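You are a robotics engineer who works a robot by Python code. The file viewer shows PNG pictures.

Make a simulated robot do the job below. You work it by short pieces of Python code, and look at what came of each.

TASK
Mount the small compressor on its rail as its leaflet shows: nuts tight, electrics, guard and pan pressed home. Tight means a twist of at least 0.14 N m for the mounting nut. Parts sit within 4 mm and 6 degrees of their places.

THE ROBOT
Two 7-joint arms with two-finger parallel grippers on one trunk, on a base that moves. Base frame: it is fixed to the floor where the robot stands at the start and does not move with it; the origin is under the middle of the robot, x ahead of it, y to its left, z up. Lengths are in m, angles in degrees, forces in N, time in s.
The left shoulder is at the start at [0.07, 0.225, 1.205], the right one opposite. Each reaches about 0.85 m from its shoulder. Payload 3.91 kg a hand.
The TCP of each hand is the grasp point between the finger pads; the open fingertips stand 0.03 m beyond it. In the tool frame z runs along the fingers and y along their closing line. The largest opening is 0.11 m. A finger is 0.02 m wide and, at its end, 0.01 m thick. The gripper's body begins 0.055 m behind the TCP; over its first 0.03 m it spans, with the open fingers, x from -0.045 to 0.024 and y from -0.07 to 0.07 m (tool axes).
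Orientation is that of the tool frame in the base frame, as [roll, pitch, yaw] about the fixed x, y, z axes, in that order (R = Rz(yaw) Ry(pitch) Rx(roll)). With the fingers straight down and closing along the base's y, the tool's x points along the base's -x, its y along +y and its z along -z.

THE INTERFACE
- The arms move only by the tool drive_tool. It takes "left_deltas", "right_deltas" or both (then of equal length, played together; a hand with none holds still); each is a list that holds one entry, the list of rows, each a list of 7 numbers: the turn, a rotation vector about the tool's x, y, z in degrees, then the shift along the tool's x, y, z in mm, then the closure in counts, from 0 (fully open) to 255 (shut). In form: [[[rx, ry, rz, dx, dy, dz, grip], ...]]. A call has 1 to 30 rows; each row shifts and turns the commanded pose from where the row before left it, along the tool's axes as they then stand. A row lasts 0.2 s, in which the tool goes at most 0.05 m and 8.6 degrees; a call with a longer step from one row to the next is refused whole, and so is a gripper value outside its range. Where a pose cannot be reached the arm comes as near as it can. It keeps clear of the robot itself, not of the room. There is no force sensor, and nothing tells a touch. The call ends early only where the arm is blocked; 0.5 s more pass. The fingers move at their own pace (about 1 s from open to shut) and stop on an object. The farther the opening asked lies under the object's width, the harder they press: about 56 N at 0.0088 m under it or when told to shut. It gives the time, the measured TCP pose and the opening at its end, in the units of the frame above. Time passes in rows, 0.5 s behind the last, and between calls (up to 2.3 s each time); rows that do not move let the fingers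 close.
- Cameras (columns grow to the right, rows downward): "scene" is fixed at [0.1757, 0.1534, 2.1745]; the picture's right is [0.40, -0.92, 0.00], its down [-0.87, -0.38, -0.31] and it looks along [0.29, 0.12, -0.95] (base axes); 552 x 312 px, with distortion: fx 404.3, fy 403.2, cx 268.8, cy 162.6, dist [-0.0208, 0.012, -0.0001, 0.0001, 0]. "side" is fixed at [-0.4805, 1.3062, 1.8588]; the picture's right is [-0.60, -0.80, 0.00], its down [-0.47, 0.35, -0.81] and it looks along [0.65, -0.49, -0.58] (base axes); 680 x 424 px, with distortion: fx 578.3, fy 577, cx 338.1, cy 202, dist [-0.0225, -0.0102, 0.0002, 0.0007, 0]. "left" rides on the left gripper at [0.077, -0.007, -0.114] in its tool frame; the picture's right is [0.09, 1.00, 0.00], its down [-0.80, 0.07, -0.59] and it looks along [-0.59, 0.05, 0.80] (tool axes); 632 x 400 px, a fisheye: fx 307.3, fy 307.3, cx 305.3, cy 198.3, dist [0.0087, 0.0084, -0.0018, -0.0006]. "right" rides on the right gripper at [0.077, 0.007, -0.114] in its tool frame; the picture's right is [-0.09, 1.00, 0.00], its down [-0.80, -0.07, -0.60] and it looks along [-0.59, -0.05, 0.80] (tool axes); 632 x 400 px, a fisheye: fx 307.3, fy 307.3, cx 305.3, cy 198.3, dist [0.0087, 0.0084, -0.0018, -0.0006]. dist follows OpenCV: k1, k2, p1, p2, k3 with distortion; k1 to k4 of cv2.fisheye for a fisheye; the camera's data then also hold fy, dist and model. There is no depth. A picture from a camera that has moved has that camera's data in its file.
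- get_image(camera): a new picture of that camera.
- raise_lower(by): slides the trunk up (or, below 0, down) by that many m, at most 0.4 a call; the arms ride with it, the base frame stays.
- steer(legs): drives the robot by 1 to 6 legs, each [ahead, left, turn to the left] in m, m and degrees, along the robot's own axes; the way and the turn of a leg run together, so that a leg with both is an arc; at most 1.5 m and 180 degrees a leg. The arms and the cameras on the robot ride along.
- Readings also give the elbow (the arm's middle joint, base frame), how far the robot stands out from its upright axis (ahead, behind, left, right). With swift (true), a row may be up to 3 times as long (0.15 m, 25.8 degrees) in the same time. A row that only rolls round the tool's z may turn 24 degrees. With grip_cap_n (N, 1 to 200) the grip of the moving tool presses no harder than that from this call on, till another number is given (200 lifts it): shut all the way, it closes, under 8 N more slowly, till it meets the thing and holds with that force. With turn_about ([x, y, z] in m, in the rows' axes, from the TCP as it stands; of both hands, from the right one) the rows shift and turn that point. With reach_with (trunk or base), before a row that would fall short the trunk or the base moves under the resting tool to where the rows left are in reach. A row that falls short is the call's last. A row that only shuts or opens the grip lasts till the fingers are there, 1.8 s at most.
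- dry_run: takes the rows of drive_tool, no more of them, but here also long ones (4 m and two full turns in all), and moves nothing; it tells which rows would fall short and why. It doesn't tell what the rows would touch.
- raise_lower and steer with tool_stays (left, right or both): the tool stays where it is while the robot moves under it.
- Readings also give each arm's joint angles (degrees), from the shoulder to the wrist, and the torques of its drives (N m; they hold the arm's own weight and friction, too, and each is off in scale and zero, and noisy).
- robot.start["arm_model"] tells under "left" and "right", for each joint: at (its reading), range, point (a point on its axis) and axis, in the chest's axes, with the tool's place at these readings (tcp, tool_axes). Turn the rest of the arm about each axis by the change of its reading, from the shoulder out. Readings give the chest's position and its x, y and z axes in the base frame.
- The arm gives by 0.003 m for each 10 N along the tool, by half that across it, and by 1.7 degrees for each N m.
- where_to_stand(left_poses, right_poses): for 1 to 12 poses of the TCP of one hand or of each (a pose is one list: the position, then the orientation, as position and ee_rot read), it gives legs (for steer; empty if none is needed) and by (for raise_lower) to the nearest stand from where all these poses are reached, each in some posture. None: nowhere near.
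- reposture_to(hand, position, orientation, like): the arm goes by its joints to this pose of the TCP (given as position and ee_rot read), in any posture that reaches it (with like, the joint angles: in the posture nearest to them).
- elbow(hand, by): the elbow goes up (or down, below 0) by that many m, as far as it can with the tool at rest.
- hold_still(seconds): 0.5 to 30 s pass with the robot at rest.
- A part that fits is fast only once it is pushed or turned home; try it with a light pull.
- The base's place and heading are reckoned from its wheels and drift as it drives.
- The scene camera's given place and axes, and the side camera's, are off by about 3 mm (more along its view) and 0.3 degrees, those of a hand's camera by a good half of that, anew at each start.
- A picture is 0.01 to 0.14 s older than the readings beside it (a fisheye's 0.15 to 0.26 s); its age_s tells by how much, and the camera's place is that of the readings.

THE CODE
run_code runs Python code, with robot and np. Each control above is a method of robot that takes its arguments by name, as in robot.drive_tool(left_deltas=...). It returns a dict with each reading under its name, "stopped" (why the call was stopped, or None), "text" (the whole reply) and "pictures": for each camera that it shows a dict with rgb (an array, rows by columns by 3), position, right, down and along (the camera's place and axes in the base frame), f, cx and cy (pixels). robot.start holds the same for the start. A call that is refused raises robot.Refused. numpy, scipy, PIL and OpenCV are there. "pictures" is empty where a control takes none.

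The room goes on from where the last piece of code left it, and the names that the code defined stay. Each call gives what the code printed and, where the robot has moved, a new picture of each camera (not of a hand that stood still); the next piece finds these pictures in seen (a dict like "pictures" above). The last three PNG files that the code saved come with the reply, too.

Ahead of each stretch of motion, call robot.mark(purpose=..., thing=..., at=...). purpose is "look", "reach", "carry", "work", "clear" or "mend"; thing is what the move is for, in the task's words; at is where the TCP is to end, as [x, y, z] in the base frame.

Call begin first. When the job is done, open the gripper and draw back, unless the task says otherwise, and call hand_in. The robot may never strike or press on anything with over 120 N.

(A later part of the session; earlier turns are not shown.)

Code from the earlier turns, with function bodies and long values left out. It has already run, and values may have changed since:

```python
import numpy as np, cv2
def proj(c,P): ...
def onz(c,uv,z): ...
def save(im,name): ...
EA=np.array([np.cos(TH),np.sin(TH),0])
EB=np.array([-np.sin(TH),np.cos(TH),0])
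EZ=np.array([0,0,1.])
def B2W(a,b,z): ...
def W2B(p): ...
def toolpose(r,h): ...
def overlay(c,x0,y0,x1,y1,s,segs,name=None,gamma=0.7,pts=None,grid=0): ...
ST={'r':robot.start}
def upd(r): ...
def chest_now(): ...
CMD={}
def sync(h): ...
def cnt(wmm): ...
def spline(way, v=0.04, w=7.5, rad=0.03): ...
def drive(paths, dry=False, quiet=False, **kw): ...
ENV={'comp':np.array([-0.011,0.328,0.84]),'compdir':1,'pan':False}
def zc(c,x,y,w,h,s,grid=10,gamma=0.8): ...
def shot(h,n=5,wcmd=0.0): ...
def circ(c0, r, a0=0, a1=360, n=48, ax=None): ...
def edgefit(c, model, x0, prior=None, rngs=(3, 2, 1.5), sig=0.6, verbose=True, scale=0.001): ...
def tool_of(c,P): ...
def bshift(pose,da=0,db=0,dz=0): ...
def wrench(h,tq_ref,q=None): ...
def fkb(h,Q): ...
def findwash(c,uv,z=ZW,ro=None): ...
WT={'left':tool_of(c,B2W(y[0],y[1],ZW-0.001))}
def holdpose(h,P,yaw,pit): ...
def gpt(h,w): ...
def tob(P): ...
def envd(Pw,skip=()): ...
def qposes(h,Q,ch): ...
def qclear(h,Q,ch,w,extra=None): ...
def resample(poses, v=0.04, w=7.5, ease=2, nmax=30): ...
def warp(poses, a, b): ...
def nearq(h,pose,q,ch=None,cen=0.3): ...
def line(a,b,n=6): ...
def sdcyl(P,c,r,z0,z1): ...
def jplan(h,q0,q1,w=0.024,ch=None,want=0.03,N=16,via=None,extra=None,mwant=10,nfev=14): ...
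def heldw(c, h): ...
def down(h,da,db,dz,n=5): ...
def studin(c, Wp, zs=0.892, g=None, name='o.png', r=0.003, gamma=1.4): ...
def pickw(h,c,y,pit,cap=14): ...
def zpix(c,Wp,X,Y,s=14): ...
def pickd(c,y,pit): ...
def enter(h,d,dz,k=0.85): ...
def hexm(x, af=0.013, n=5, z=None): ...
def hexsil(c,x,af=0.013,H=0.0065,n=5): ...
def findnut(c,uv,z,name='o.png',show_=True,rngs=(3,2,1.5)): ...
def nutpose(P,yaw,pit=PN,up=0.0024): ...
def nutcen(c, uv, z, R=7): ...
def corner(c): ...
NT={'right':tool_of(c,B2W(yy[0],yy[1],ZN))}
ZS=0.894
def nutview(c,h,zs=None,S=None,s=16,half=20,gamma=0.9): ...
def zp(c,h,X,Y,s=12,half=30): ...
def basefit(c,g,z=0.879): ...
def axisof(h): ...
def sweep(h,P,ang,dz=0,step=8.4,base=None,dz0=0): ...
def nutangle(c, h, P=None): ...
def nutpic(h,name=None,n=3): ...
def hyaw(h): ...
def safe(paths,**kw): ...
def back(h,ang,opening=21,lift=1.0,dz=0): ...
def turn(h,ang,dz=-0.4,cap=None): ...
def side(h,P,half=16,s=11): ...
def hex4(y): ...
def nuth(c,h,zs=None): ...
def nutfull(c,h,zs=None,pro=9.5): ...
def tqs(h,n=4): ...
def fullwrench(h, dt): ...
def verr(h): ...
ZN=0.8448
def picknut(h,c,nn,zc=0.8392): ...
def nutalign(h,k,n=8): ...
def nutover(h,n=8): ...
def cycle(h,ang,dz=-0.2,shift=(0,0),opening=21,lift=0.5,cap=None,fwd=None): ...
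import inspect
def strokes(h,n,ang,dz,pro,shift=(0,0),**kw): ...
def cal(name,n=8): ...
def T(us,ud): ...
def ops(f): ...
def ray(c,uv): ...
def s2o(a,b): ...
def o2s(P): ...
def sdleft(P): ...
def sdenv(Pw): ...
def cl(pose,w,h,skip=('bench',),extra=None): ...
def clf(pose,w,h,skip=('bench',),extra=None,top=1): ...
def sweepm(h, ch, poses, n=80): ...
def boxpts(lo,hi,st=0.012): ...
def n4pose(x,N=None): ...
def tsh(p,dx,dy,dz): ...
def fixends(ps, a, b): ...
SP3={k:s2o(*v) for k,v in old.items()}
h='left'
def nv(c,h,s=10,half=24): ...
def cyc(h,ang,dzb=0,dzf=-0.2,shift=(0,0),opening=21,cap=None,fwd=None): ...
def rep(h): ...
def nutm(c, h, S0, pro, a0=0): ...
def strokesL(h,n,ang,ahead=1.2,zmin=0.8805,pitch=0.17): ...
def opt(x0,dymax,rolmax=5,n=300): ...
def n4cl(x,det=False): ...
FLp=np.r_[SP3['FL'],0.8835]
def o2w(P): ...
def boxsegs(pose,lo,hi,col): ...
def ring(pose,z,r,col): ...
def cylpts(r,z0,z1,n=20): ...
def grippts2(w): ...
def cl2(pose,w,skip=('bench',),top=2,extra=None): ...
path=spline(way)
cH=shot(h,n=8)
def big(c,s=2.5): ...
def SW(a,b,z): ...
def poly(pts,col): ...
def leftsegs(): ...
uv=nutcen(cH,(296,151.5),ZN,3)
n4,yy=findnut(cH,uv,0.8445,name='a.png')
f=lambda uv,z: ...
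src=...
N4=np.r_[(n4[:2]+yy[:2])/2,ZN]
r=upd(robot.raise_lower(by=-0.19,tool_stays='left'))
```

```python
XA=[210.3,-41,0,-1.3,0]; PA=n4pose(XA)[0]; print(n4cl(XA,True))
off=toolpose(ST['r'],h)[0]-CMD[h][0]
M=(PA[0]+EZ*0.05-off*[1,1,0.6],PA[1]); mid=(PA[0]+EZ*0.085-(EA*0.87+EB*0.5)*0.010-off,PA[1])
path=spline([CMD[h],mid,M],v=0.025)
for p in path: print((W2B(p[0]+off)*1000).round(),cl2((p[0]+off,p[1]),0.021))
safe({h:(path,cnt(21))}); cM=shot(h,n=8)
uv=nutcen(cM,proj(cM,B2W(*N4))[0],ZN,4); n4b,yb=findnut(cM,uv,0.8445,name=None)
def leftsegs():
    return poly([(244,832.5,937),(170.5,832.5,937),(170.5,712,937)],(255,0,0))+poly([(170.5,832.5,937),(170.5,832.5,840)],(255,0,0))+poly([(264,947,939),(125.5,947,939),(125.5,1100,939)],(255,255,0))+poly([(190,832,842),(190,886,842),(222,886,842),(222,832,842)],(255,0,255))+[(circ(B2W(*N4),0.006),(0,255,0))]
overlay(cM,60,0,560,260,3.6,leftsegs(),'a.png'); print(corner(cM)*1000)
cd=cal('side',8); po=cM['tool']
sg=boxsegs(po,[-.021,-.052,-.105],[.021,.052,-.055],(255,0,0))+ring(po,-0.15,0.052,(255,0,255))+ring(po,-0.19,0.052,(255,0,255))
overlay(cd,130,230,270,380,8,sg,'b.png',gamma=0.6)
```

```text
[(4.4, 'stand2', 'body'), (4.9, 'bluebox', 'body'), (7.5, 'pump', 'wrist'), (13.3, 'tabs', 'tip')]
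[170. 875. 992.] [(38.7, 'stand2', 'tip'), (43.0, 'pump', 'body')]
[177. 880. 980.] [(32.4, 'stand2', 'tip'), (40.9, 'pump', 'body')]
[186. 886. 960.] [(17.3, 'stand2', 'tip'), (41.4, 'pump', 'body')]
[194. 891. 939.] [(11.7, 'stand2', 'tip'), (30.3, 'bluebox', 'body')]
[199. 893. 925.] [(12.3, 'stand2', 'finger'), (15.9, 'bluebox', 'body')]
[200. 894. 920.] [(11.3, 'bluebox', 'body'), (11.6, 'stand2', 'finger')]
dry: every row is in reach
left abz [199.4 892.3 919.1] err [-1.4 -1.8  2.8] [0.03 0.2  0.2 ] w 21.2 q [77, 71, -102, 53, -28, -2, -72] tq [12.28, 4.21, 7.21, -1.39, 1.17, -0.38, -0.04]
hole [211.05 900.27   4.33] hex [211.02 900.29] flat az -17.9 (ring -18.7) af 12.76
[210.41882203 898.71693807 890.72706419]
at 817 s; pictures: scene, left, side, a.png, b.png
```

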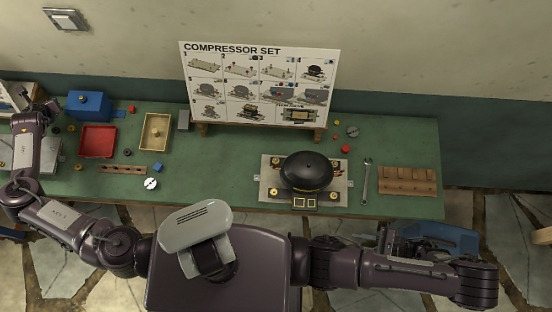

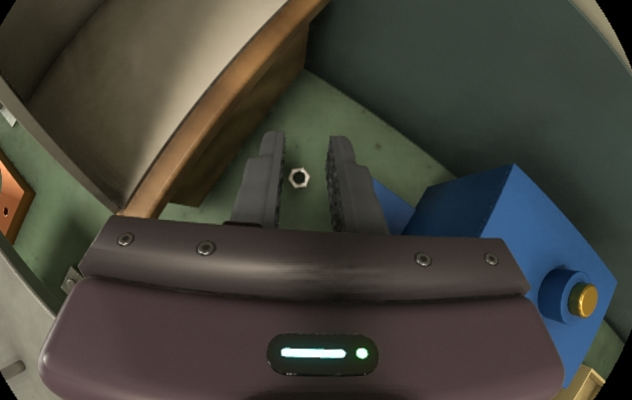

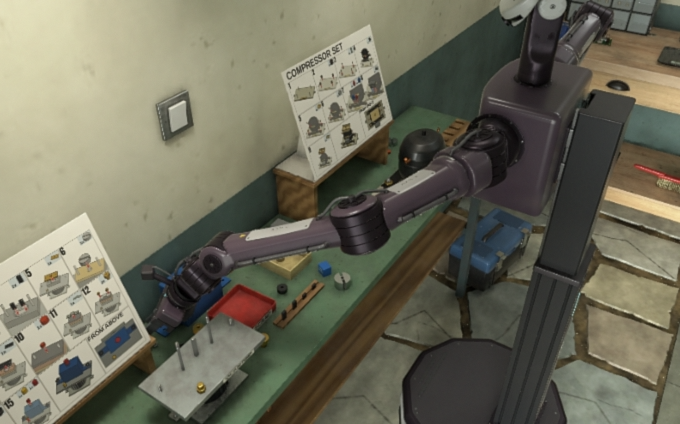

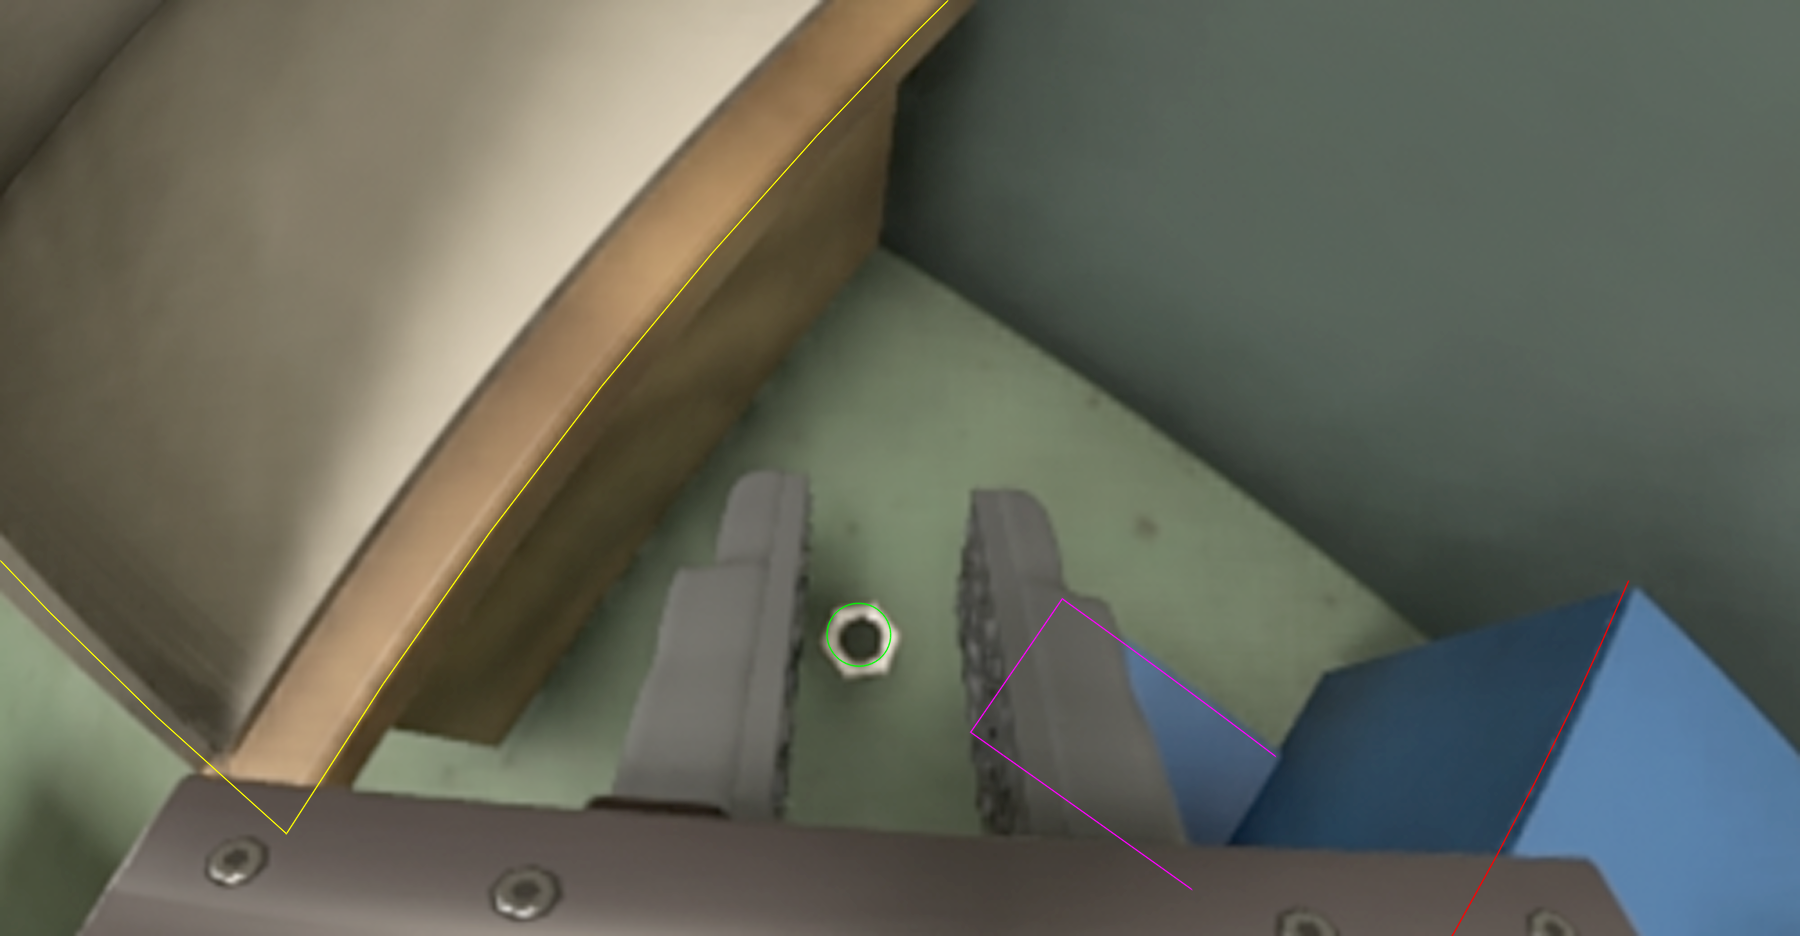

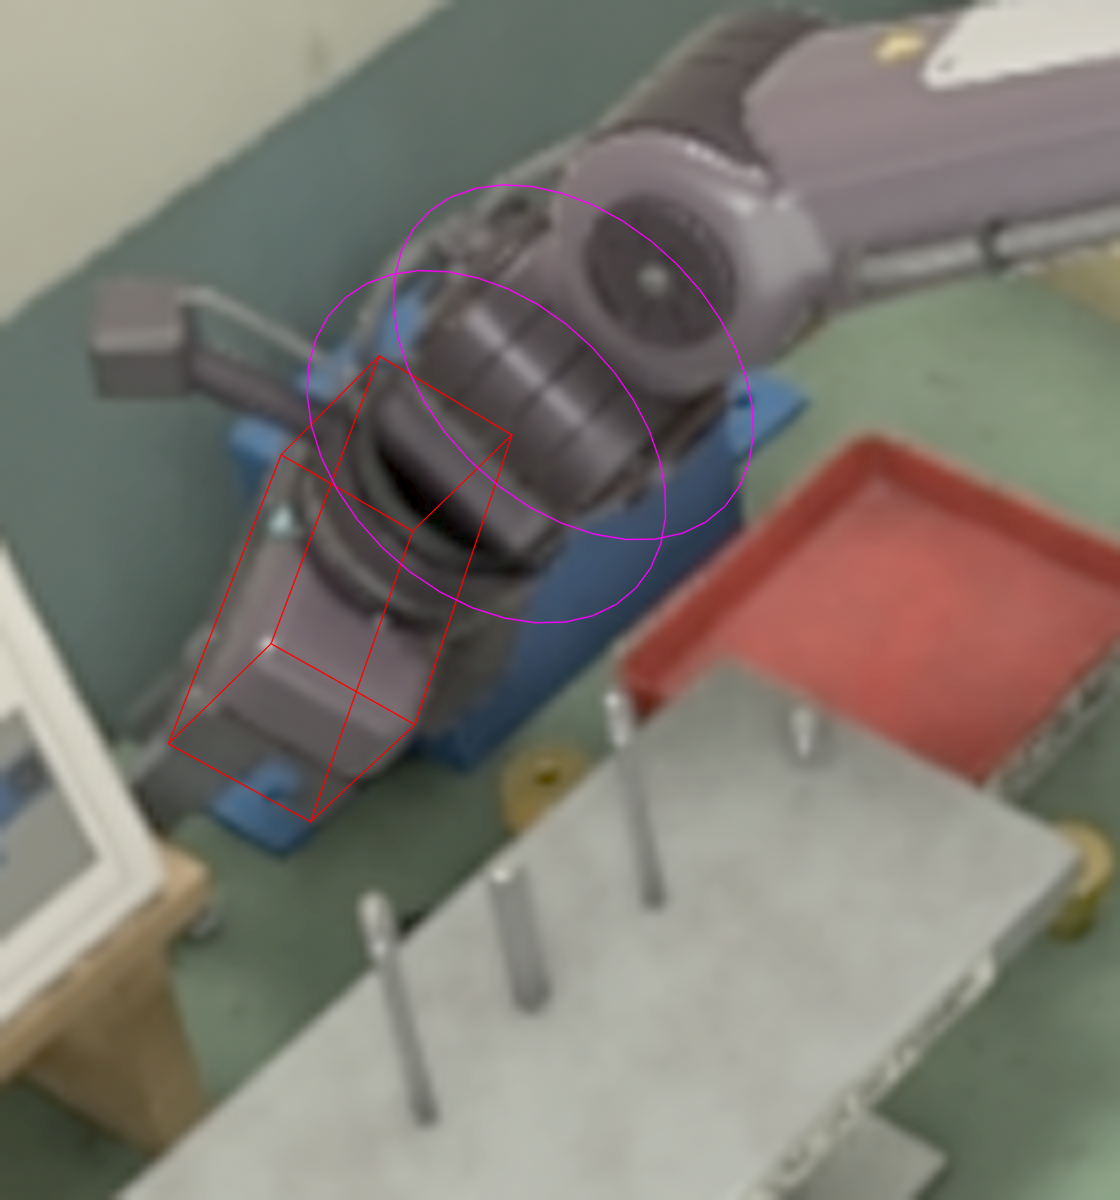

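```python
tq0=np.array(ST['r']['left_joint torques'])
zs=[-4,-12,-22,-32,-40,-46,-49.5,-51]; ps=[bshift(CMD[h],-0.6*min(1,(i+1)/2),0.7*min(1,(i+1)/2),z) for i,z in enumerate(zs)]
safe({h:(ps,cnt(21))}); c=shot(h,n=8); print(corner(c)*1000,wrench(h,tq0))
uv=nutcen(c,proj(c,B2W(n4b[0],n4b[1],ZN))[0],ZN,4); n4c,yc=findnut(c,uv,ZN,name='a.png'); print(cl2(c['tool'],0.021,top=4))
```

```text
dry: every row is in reach
left abz [199.5 893.8 869.6] err [-0.7 -1.1  4.3] [0.03 0.3  0.2 ] w 21.1 q [69, 66, -102, 46, -21, 1, -69] tq [11.53, 4.99, 5.69, -1.48, 0.99, -0.26, -0.03]
[209.85935445 899.74308591 841.10404262] [-2.03125859 -0.05004539 -0.63814943]
hole [211.02 900.93   4.53] hex [210.99 900.97] flat az -18.2 (ring -18.0) af 12.70
[(4.5, 'bluebox', 'body'), (5.3, 'stand2', 'body'), (7.6, 'tabs', 'tip'), (8.8, 'pump', 'wrist')]
at 819 s; pictures: scene, left, side, a.png
```

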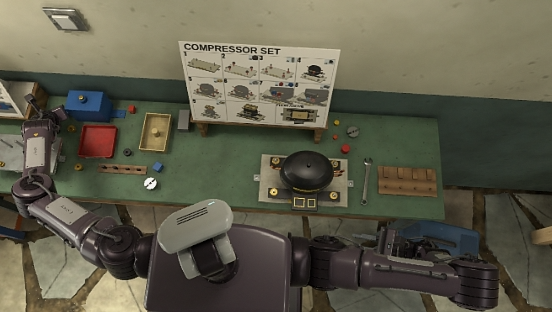

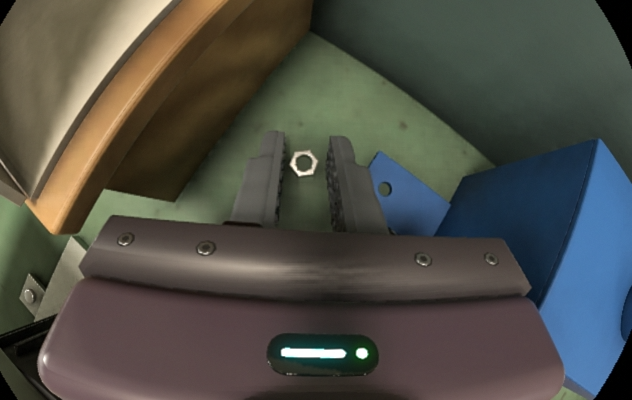

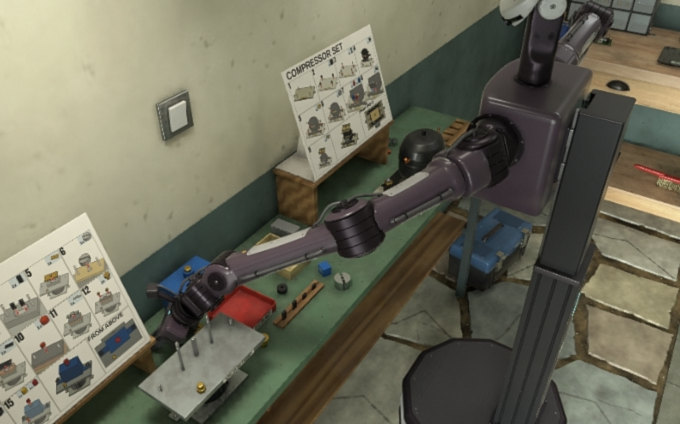

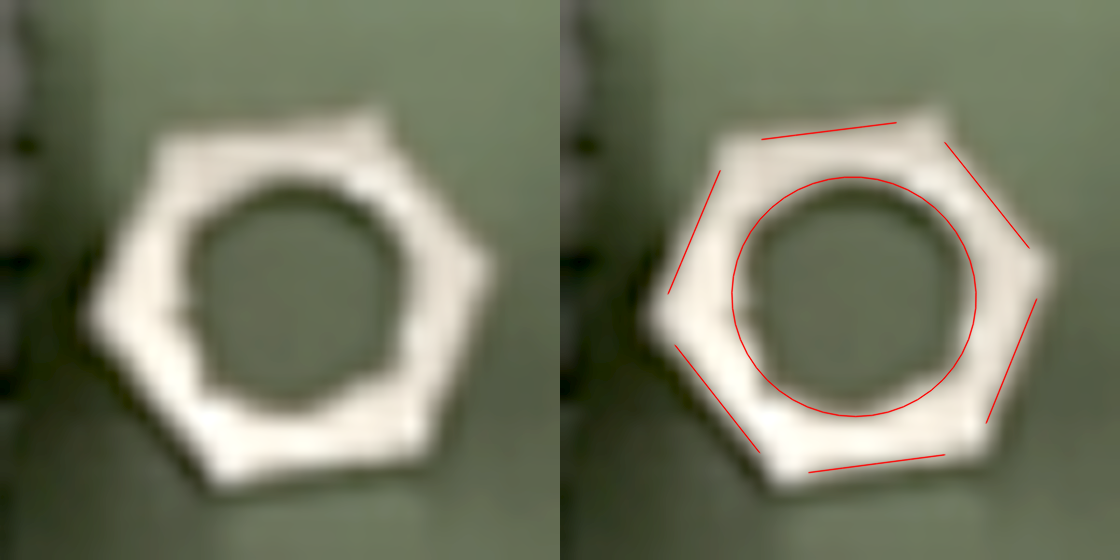

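```python
p1=bshift(CMD[h],0.4,0.6,-1.9)
drive({h:([p1,p1,p1],[cnt(21),cnt(21),255])},grip_cap_n=20); c=shot(h,n=8); print(corner(c)*1000,wrench(h,tq0))
uv=nutcen(c,proj(c,B2W(n4c[0],n4c[1],ZN))[0],ZN,4); n4d,yd=findnut(c,uv,ZN,name='a.png')
NT[h]=tool_of(c,B2W(*((n4d[:2]+yd[:2])/2),ZN)); WT[h]=NT[h]; print(NT[h]*1000)
```

```text
left abz [200.5 894.7 868.8] err [-0.2 -0.7  5.4] [-0.11  0.2   0.12] w 13.5 q [69, 65, -102, 45, -21, 2, -69] tq [10.03, 5.94, 4.87, -2.12, 0.49, -0.51, 0.03]
[211.43187156 899.77947558 839.81535795] [-2.53134974  1.8041657  -3.06213878]
hole [212.66 900.5    4.5 ] hex [212.69 900.45] flat az -16.3 (ring -16.2) af 12.51
[-5.64469577  0.02351609 27.18840141]
at 820 s; pictures: scene, left, side, a.png
```

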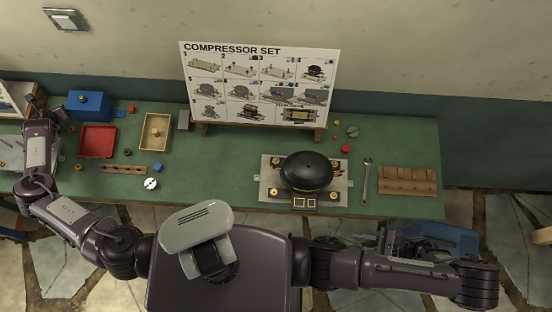

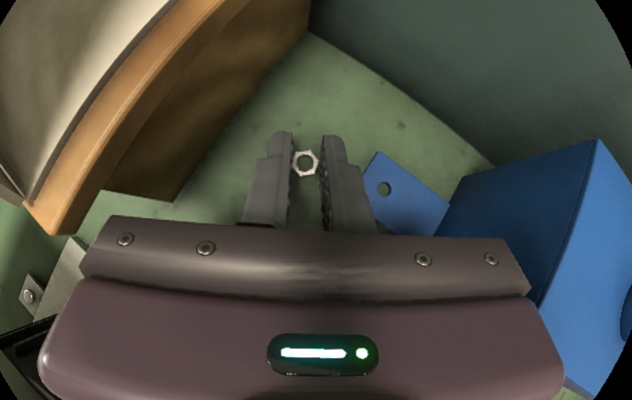

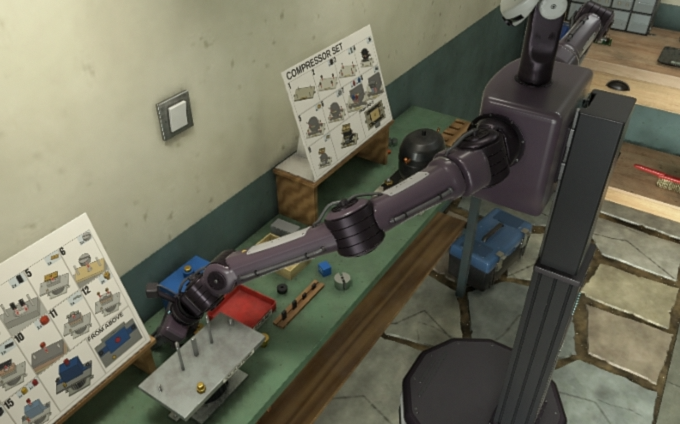

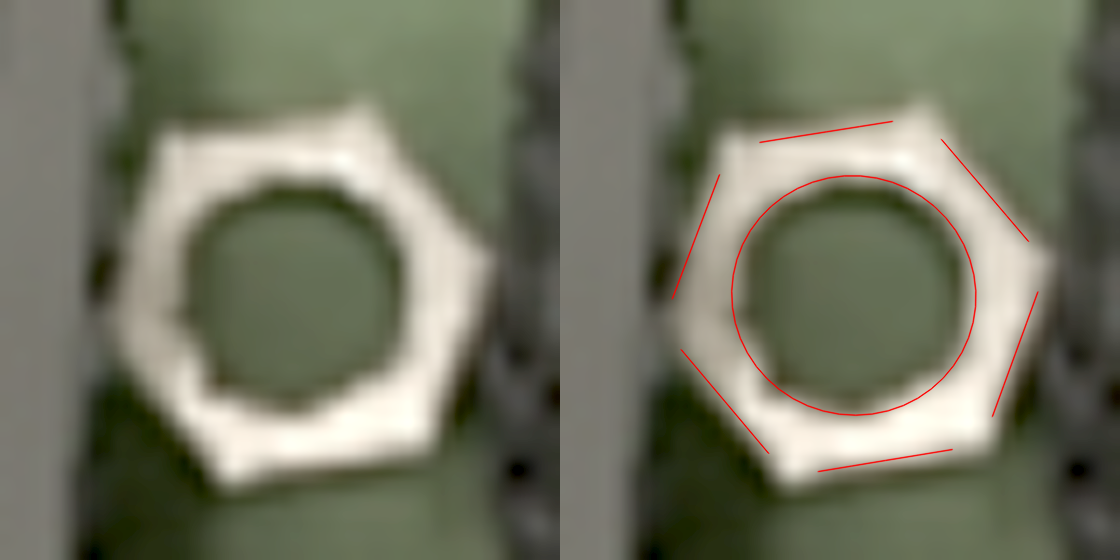

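```python
FLt=holdpose(h,np.r_[SP3['FL'],0.890],180,-41)
robot.mark(purpose='carry',thing='mounting nut',at=FLt[0].round(4).tolist())
zs=[3,10,20,33,47,58,64]; ps=[bshift(CMD[h],-0.2*max(0,z-45),-0.1*max(0,z-45),z) for z in zs]
safe({h:(ps,255)}); c=shot(h); a=nv(c,h)
print(cl2(c['tool'],0.014,top=3)); save(a,'a.png')
```

```text
dry: every row is in reach
left abz [194.8 892.4 931.1] err [-2.1 -1.1  3.7] [-0.24  0.2   0.27] w 13.4 q [78, 73, -100, 56, -30, -3, -73] tq [12.15, 3.12, 7.75, -1.56, 1.19, -0.23, -0.07]
[(14.1, 'stand2', 'tip'), (23.8, 'bluebox', 'body'), (26.3, 'pump', 'wrist')]
at 822 s; pictures: scene, left, side, a.png
```

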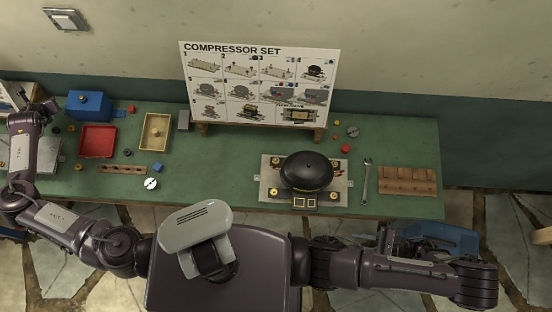

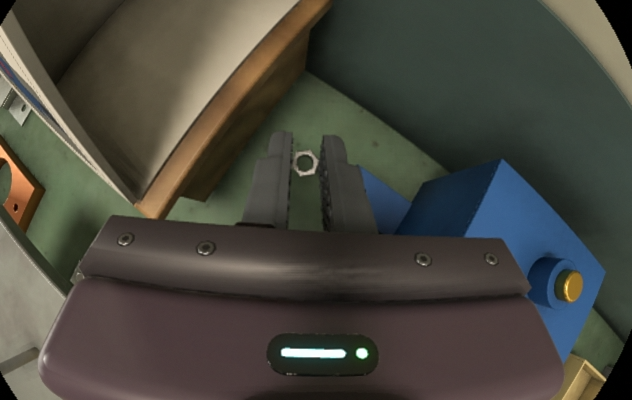

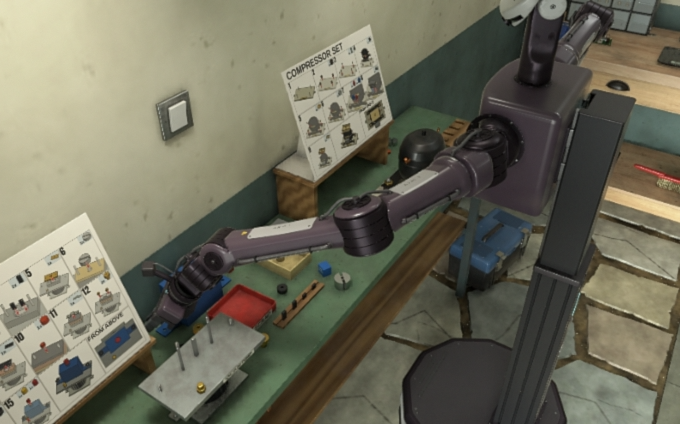

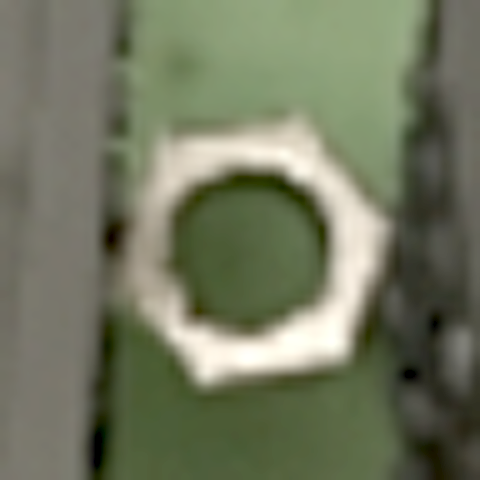

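```python
print([cl2((c['tool'][0]+EZ*z,c['tool'][1]),0.014,top=1) for z in(0.01,0.02,0.04,0.08,0.13)])
r=upd(robot.raise_lower(by=0.13)); sync('right'); CMD['left']=(CMD['left'][0]+EZ*0.13,CMD['left'][1]); print((toolpose(r,'left')[0]-CMD['left'][0])*1000, r['chest position'],r['left_width']); sync('left')
ENV['nostud']='FL'
yaws=np.arange(50,215,10); print('           ',' '.join('%4d'%y for y in yaws))
for pit in(-41,-48):
    for z in (0.883,0.890,0.911):
        R_=[cl2(nutpose(np.r_[SP3['FL'],z-0.003],y,pit),0.021,skip=('straps','bench'))[0] for y in yaws]
        print('%4d %.3f '%(pit,z),' '.join('%4d'%x[0] for x in R_),R_[1][1:],R_[-2][1:])
ch=chest_now()
for pit in(-41,-48):
  for y0 in(55,65,75): print(pit,y0,sweepm('left',ch,[nutpose(FLp,y,pit) for y in np.linspace(y0,y0+120,7)],80))
```

```text
[[(13.0, 'stand2', 'tip')], [(13.0, 'stand2', 'tip')], [(19.1, 'stand2', 'tip')], [(23.5, 'stand2', 'tip')], [(23.5, 'stand2', 'tip')]]
[0.02805818 0.22425551 1.50673181] [0.1513, 0.2568, 1.3804] 0.0134
              50   60   70   80   90  100  110  120  130  140  150  160  170  180  190  200  210
 -41 0.883    -1    0    4    9   18   24   26   26   26   26   24   22   21   20   17    8   -1 ('tubes', 'body') ('shell', 'body')
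 -41 0.890    -2   -2    0    8   18   21   24   27   27   24   21   19   18   17   16    9   -1 ('tubes', 'body') ('shell', 'body')
 -41 0.911    -1    0    4    9   16   18   21   24   24   21   18   16   14   14   14   12    6 ('tubes', 'body') ('shell', 'finger')
 -48 0.883     4    7   12   20   22   25   26   26   26   26   24   22   21   20   12   10    3 ('tubes', 'body') ('shelf', 'body')
 -48 0.890     1    2    9   18   19   22   25   27   27   24   22   19   18   17   18   15    4 ('tubes', 'body') ('shell', 'body')
 -48 0.911     0    2    9   15   16   19   22   25   25   22   19   16   15   14   15   13    9 ('tubes', 'body') ('shell', 'finger')
-41 55 (np.float64(25.96018890425978), (array([  69.,   13., -114.,   82.,  -36.,   19., -146.]), array([  54.,   27., -112.,  105.,   -7.,  -34., -114.]), array([  43.,    6., -117.,   95.,   31.,  -85.,  -98.])))
-41 65 (np.float64(22.773384021112378), (array([  67.,   18., -112.,   88.,  -32.,   10., -140.]), array([  55.,   24., -116.,  106.,   -1.,  -44., -108.]), array([  41.,    2., -114.,   91.,   25.,  -92.,  -87.])))
-41 75 (np.float64(17.19625449108308), (array([  63.,   22., -110.,   93.,  -29.,    2., -134.]), array([  53.,   21., -117.,  106.,    4.,  -53., -103.]), array([  39.,   -1., -111.,   87.,   21.,  -98.,  -79.])))
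-48 55 (np.float64(14.848886675539475), (array([  68.,   15., -116.,   79.,  -31.,   27., -148.]), array([  49.,   30., -112.,  105.,    4.,  -29., -126.]), array([  44.,   -4., -132.,   87.,   69.,  -87., -121.])))
-48 65 (np.float64(16.440076280612118), (array([  68.,   19., -118.,   86.,  -23.,   19., -139.]), array([  61.,   20., -130.,  105.,   18.,  -41., -109.]), array([  46.,   -5., -129.,   86.,   46.,  -96.,  -95.])))
-48 75 (np.float64(13.580235495906493), (array([  65.,   23., -116.,   91.,  -18.,   10., -134.]), array([  61.,   15., -133.,  105.,   24.,  -52., -103.]), array([  43.,   -7., -122.,   82.,   33., -101.,  -81.])))
at 824 s; pictures: scene, right, left, side
```

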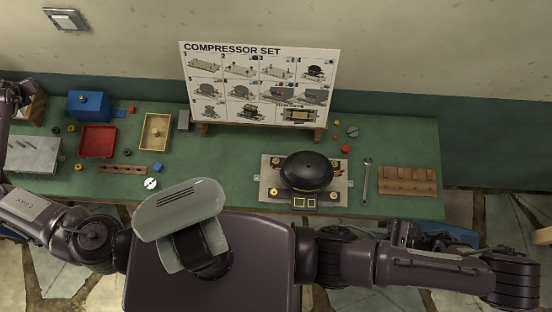

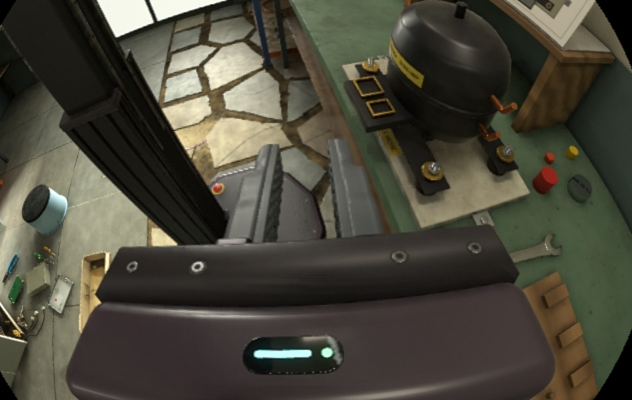

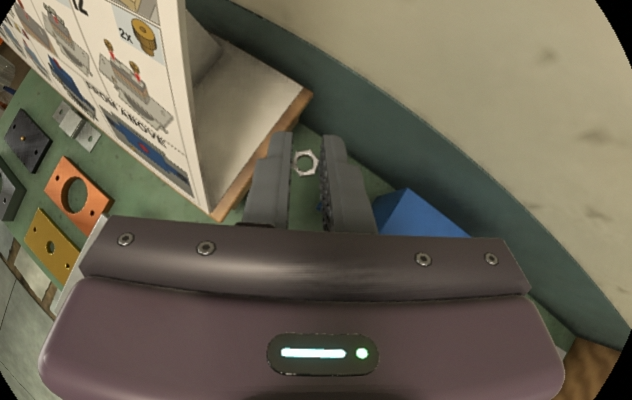

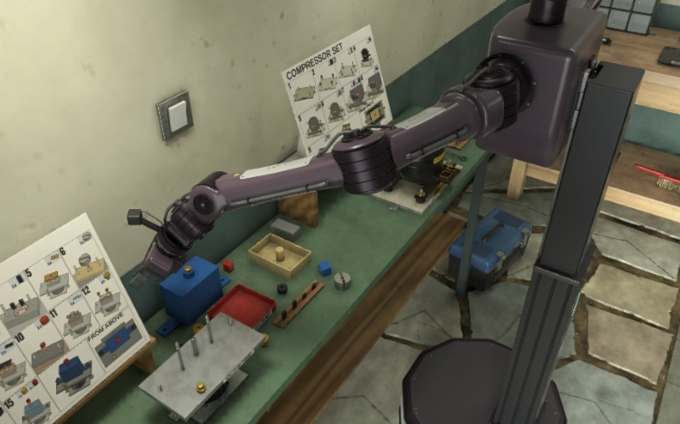

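```python
PF=-41
tgt=holdpose(h,np.r_[SP3['FL'],0.9115],184,PF)
way=[CMD[h],holdpose(h,[0.09,0.72,1.02],200,PF),holdpose(h,[-0.05,0.25,0.945],186,PF),holdpose(h,[SP3['FL'][0]-0.006,SP3['FL'][1]+0.025,0.918],184,PF),tgt]
path=spline(way,v=0.042); print(len(path),[cl2(p,0.014,top=1,skip=('bench','straps'))[0] for p in path[::2]])
safe({h:(path,255)}); c=shot(h,n=8); p,R=c['tool']; Pn=W2B(p+R@NT[h])
uv=nutcen(c,proj(c,p+R@NT[h])[0],Pn[2],3); n_,yy=findnut(c,uv,Pn[2],name=None); NT[h]=tool_of(c,B2W(*((n_[:2]+yy[:2])/2),Pn[2])); WT[h]=NT[h]; print(NT[h]*1000)
save(nutview(c,h,S=np.r_[SP3['FL'],ZS],half=30,s=12),'o.png')
```

```text
23 [(34.1, 'stand2', 'tip'), (79.3, 'pump', 'body'), (88.1, 'pump', 'tip'), (124.2, 'bluebox', 'tip'), (127.9, 'pan0', 'tip'), (113.2, 'vanes', 'tip'), (106.0, 'blue0', 'tip'), (120.2, 'stand', 'tip'), (144.9, 'stand', 'tip'), (102.8, 'tubes', 'body'), (58.8, 'tubes', 'tip'), (17.8, 'shell', 'tip')]
dry: every row is in reach
left abz [-64.9  90.6 937.4] err [ 1.5 -2.8  1.7] [-0.11 -0.6  -0.11] w 13.4 q [43, 4, -111, 97, 18, -95, -83] tq [8.45, -4.31, 5.97, 6.48, 0.68, -0.13, 0.02]
hole [-51.57  91.93   4.44] hex [-51.8   91.87] flat az 17.7 (ring 16.3) af 12.30
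[-5.41588561  0.13167406 27.38330112]
nut top [-51.68  91.9  912.83]
at 830 s; pictures: scene, left, side, o.png
```

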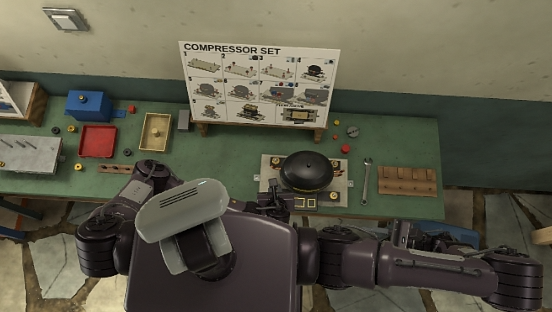

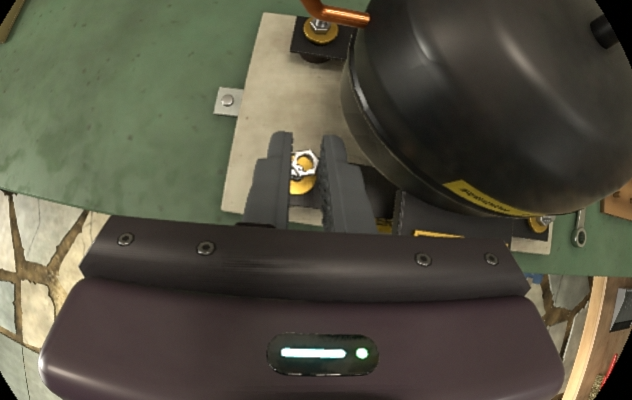

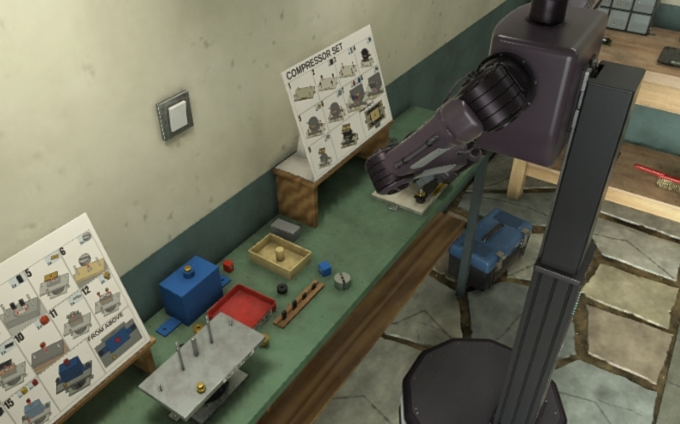

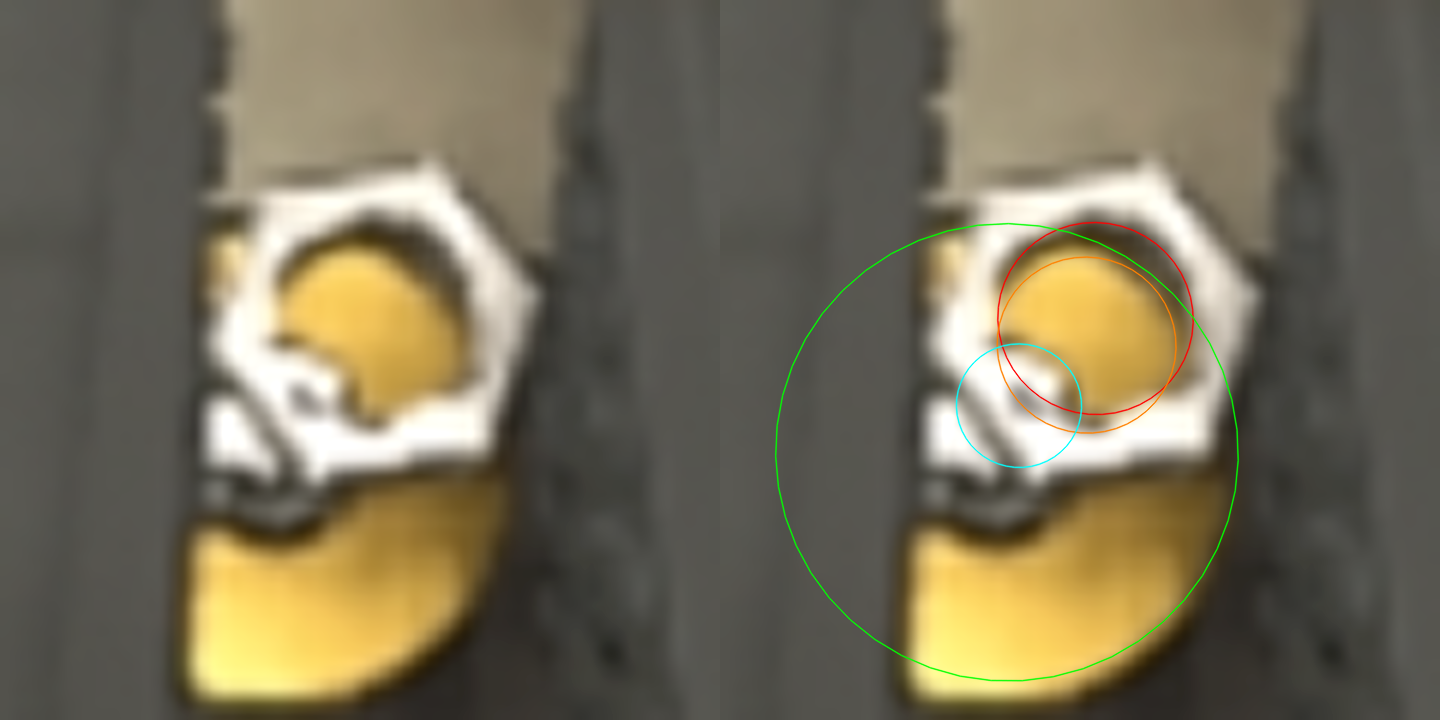

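```python
S=W2B(onz(c,zp(c,h,277,416),ZS))[:2]; p,R=c['tool']; Pn=W2B(p+R@NT[h]); d=(S-Pn[:2])*1000; print(S*1000,d)
drive({h:(down(h,d[0],d[1],-8.3,n=3),255)}); c=shot(h,n=8); p,R=c['tool']; Pn=W2B(p+R@NT[h])
y=edgefit(c,lambda y:[circ(B2W(y[0],y[1],ZS),0.003,-110,110,14)],S,rngs=(2,1.2)); print(y*1000,(y-Pn[:2])*1000)
save(nutview(c,h,S=np.r_[y,ZS],half=24,s=15),'o.png')
```

```text
[-53.46973716  95.23160259] [-1.78722482  3.33246503]
left abz [-66.4  94.9 928.8] err [ 1.8 -1.8  1.4] [-0.11 -0.6  -0.11] w 13.4 q [43, 5, -112, 96, 18, -94, -82] tq [7.76, -5.23, 5.98, 6.35, 0.59, -0.2, 0.01]
  fit rms px 0.39 used [13]
[-53.74876886  94.43654398] [-0.79402643 -1.76561111]
nut top [-52.95  96.2  904.67]
at 831 s; pictures: scene, left, side, o.png
```

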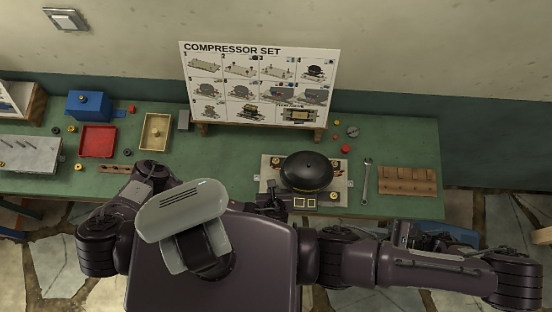

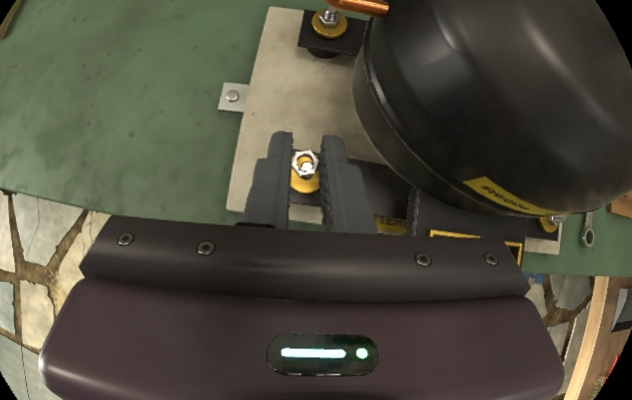

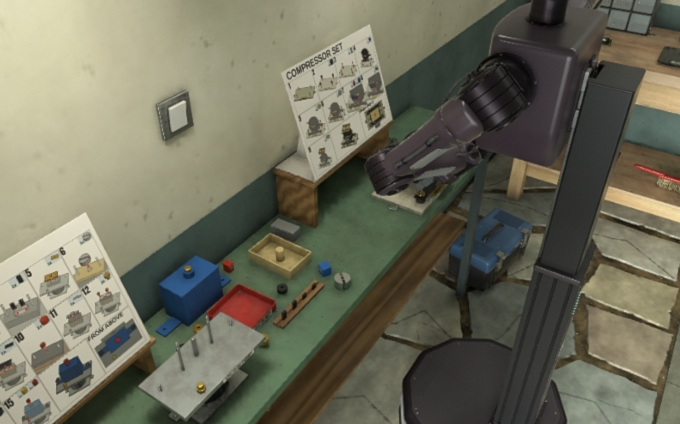

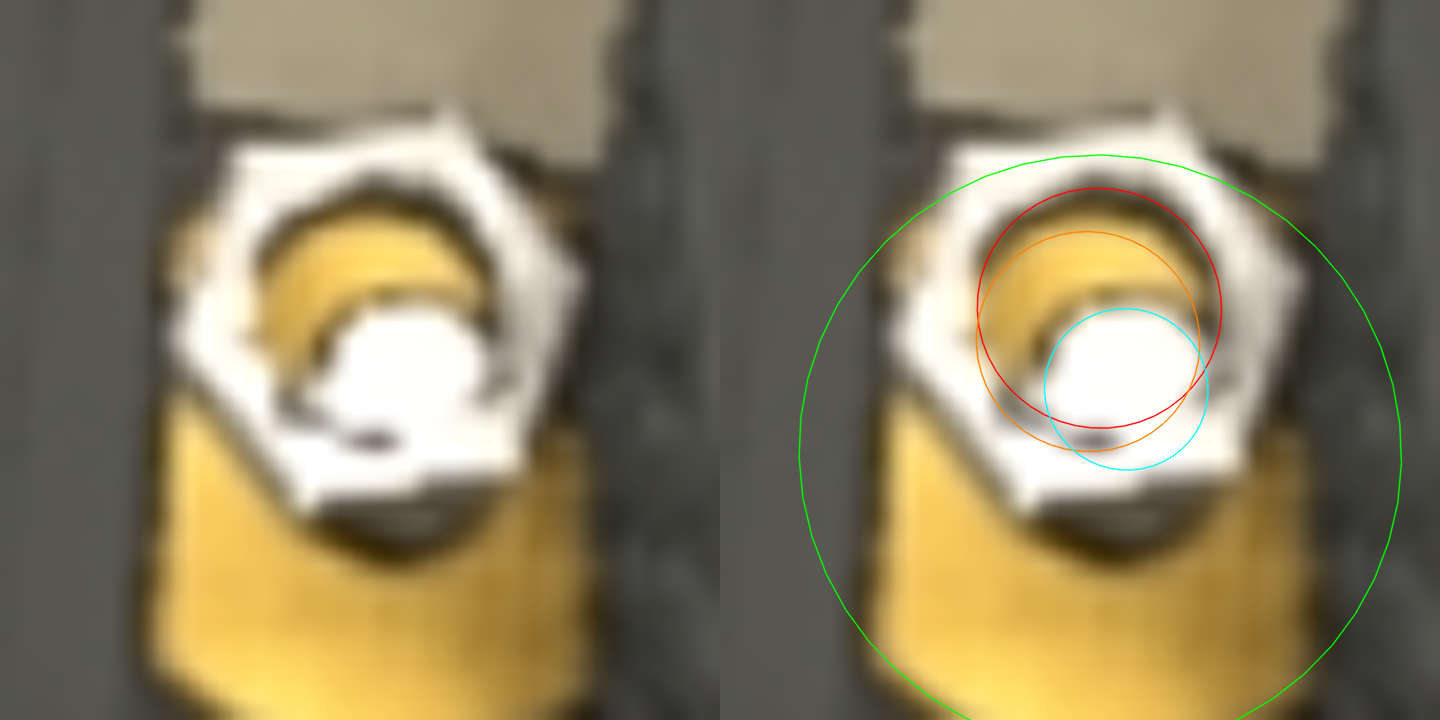

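```python
drive({h:([bshift(CMD[h],-1.0,-1.3,-0.8),bshift(CMD[h],-1.4,-1.8,-2.0)],255)}); c=shot(h,n=8); p,R=c['tool']; Pn=W2B(p+R@NT[h])
y=edgefit(c,lambda y:[circ(B2W(y[0],y[1],ZS),0.0031,-110,110,14)],y,rngs=(2,1.2)); print(y*1000,(y-Pn[:2])*1000)
save(nutview(c,h,S=np.r_[y,ZS],half=24,s=15),'o.png')
```

```text
left abz [-66.2  93.3 926.4] err [ 3.3 -1.6  1. ] [ 0.19 -0.4  -0.11] w 13.4 q [42, 4, -112, 96, 18, -94, -82] tq [7.52, -4.91, 6.24, 6.45, 0.55, -0.16, -0.07]
  fit rms px 0.45 used [9]
[-52.52328882  94.33941317] [-0.00813573 -0.18251522]
nut top [-52.52  94.52 902.33]
at 831 s; pictures: scene, side, o.png
```

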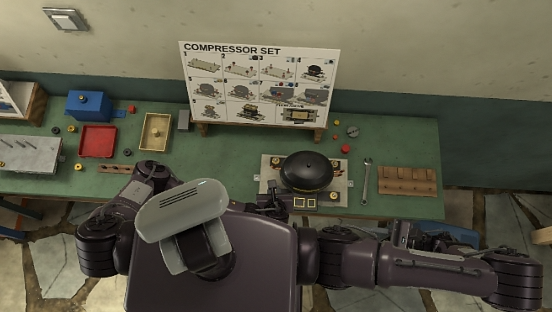

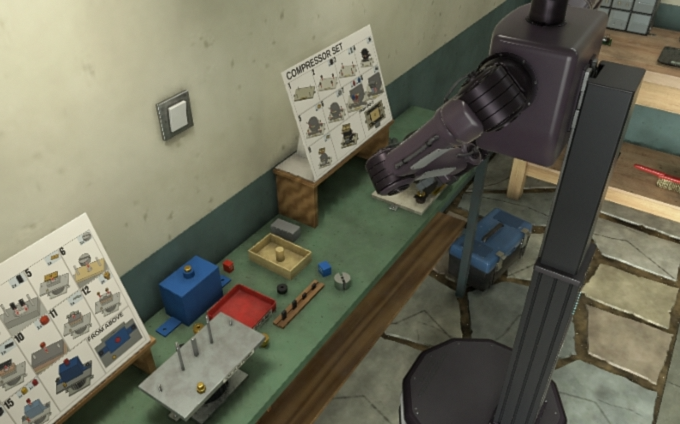

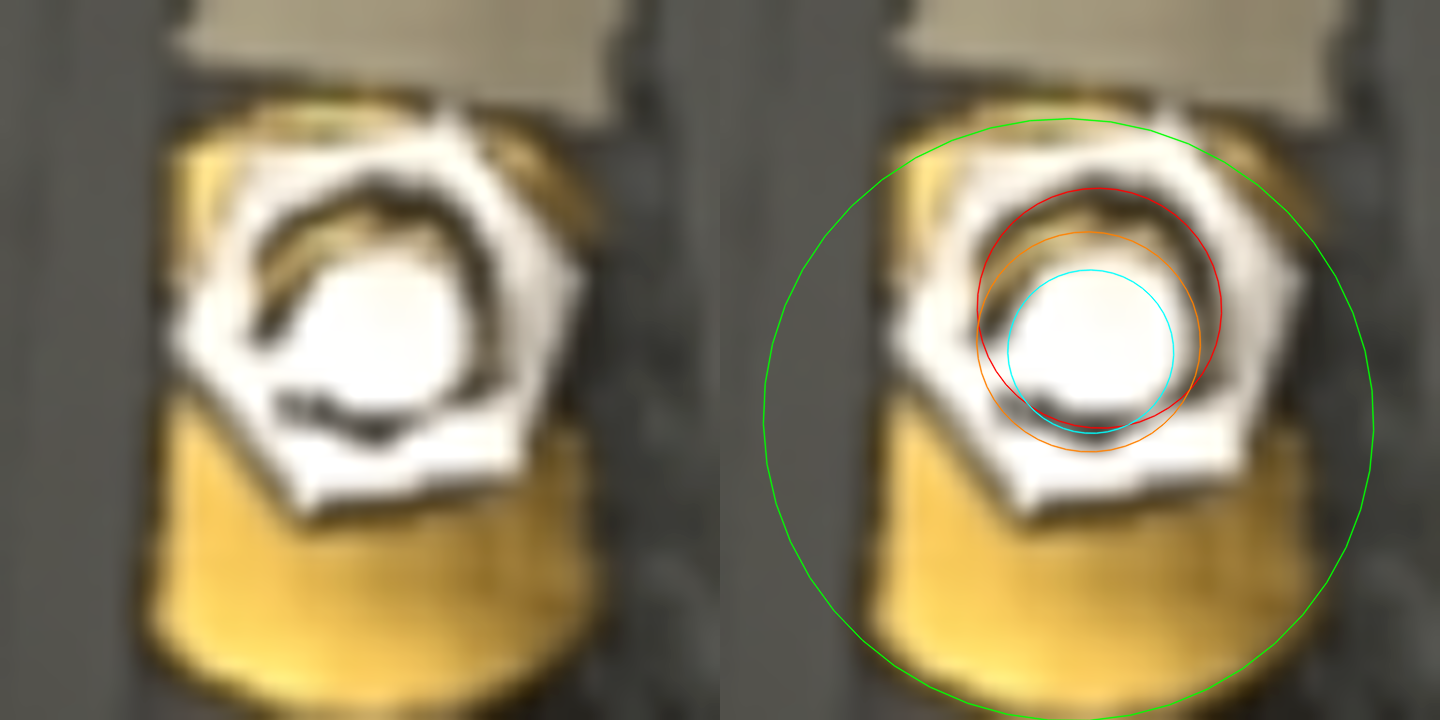

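```python
tq0=np.array(ST['r']['left_joint torques'])
drive({h:([bshift(CMD[h],0,0,-z) for z in(1.5,3.5,6,9,11.5,13.2)],255)}); c=shot(h,n=6); p,R=c['tool']; print(W2B(p+R@NT[h])*1000, wrench(h,tq0),corner(c)*1000)
save(nutview(c,h,S=np.r_[y,ZS],half=24,s=15),'o.png')
```

```text
left abz [-65.9  93.8 914.6] err [ 3.6 -1.1  2.4] [ 0.13 -0.3  -0.03] w 13.3 q [42, 4, -113, 94, 18, -92, -81] tq [5.92, -4.18, 4.71, 5.8, 0.33, 0.03, 0.0]
[-52.39316989  94.25160714 890.29217211] [-1.04909229 -0.38810631 -4.93656111] [-54.167736    94.26187889 885.3193092 ]
nut top [-52.39  94.25 890.29]
at 833 s; pictures: scene, left, side, o.png
```

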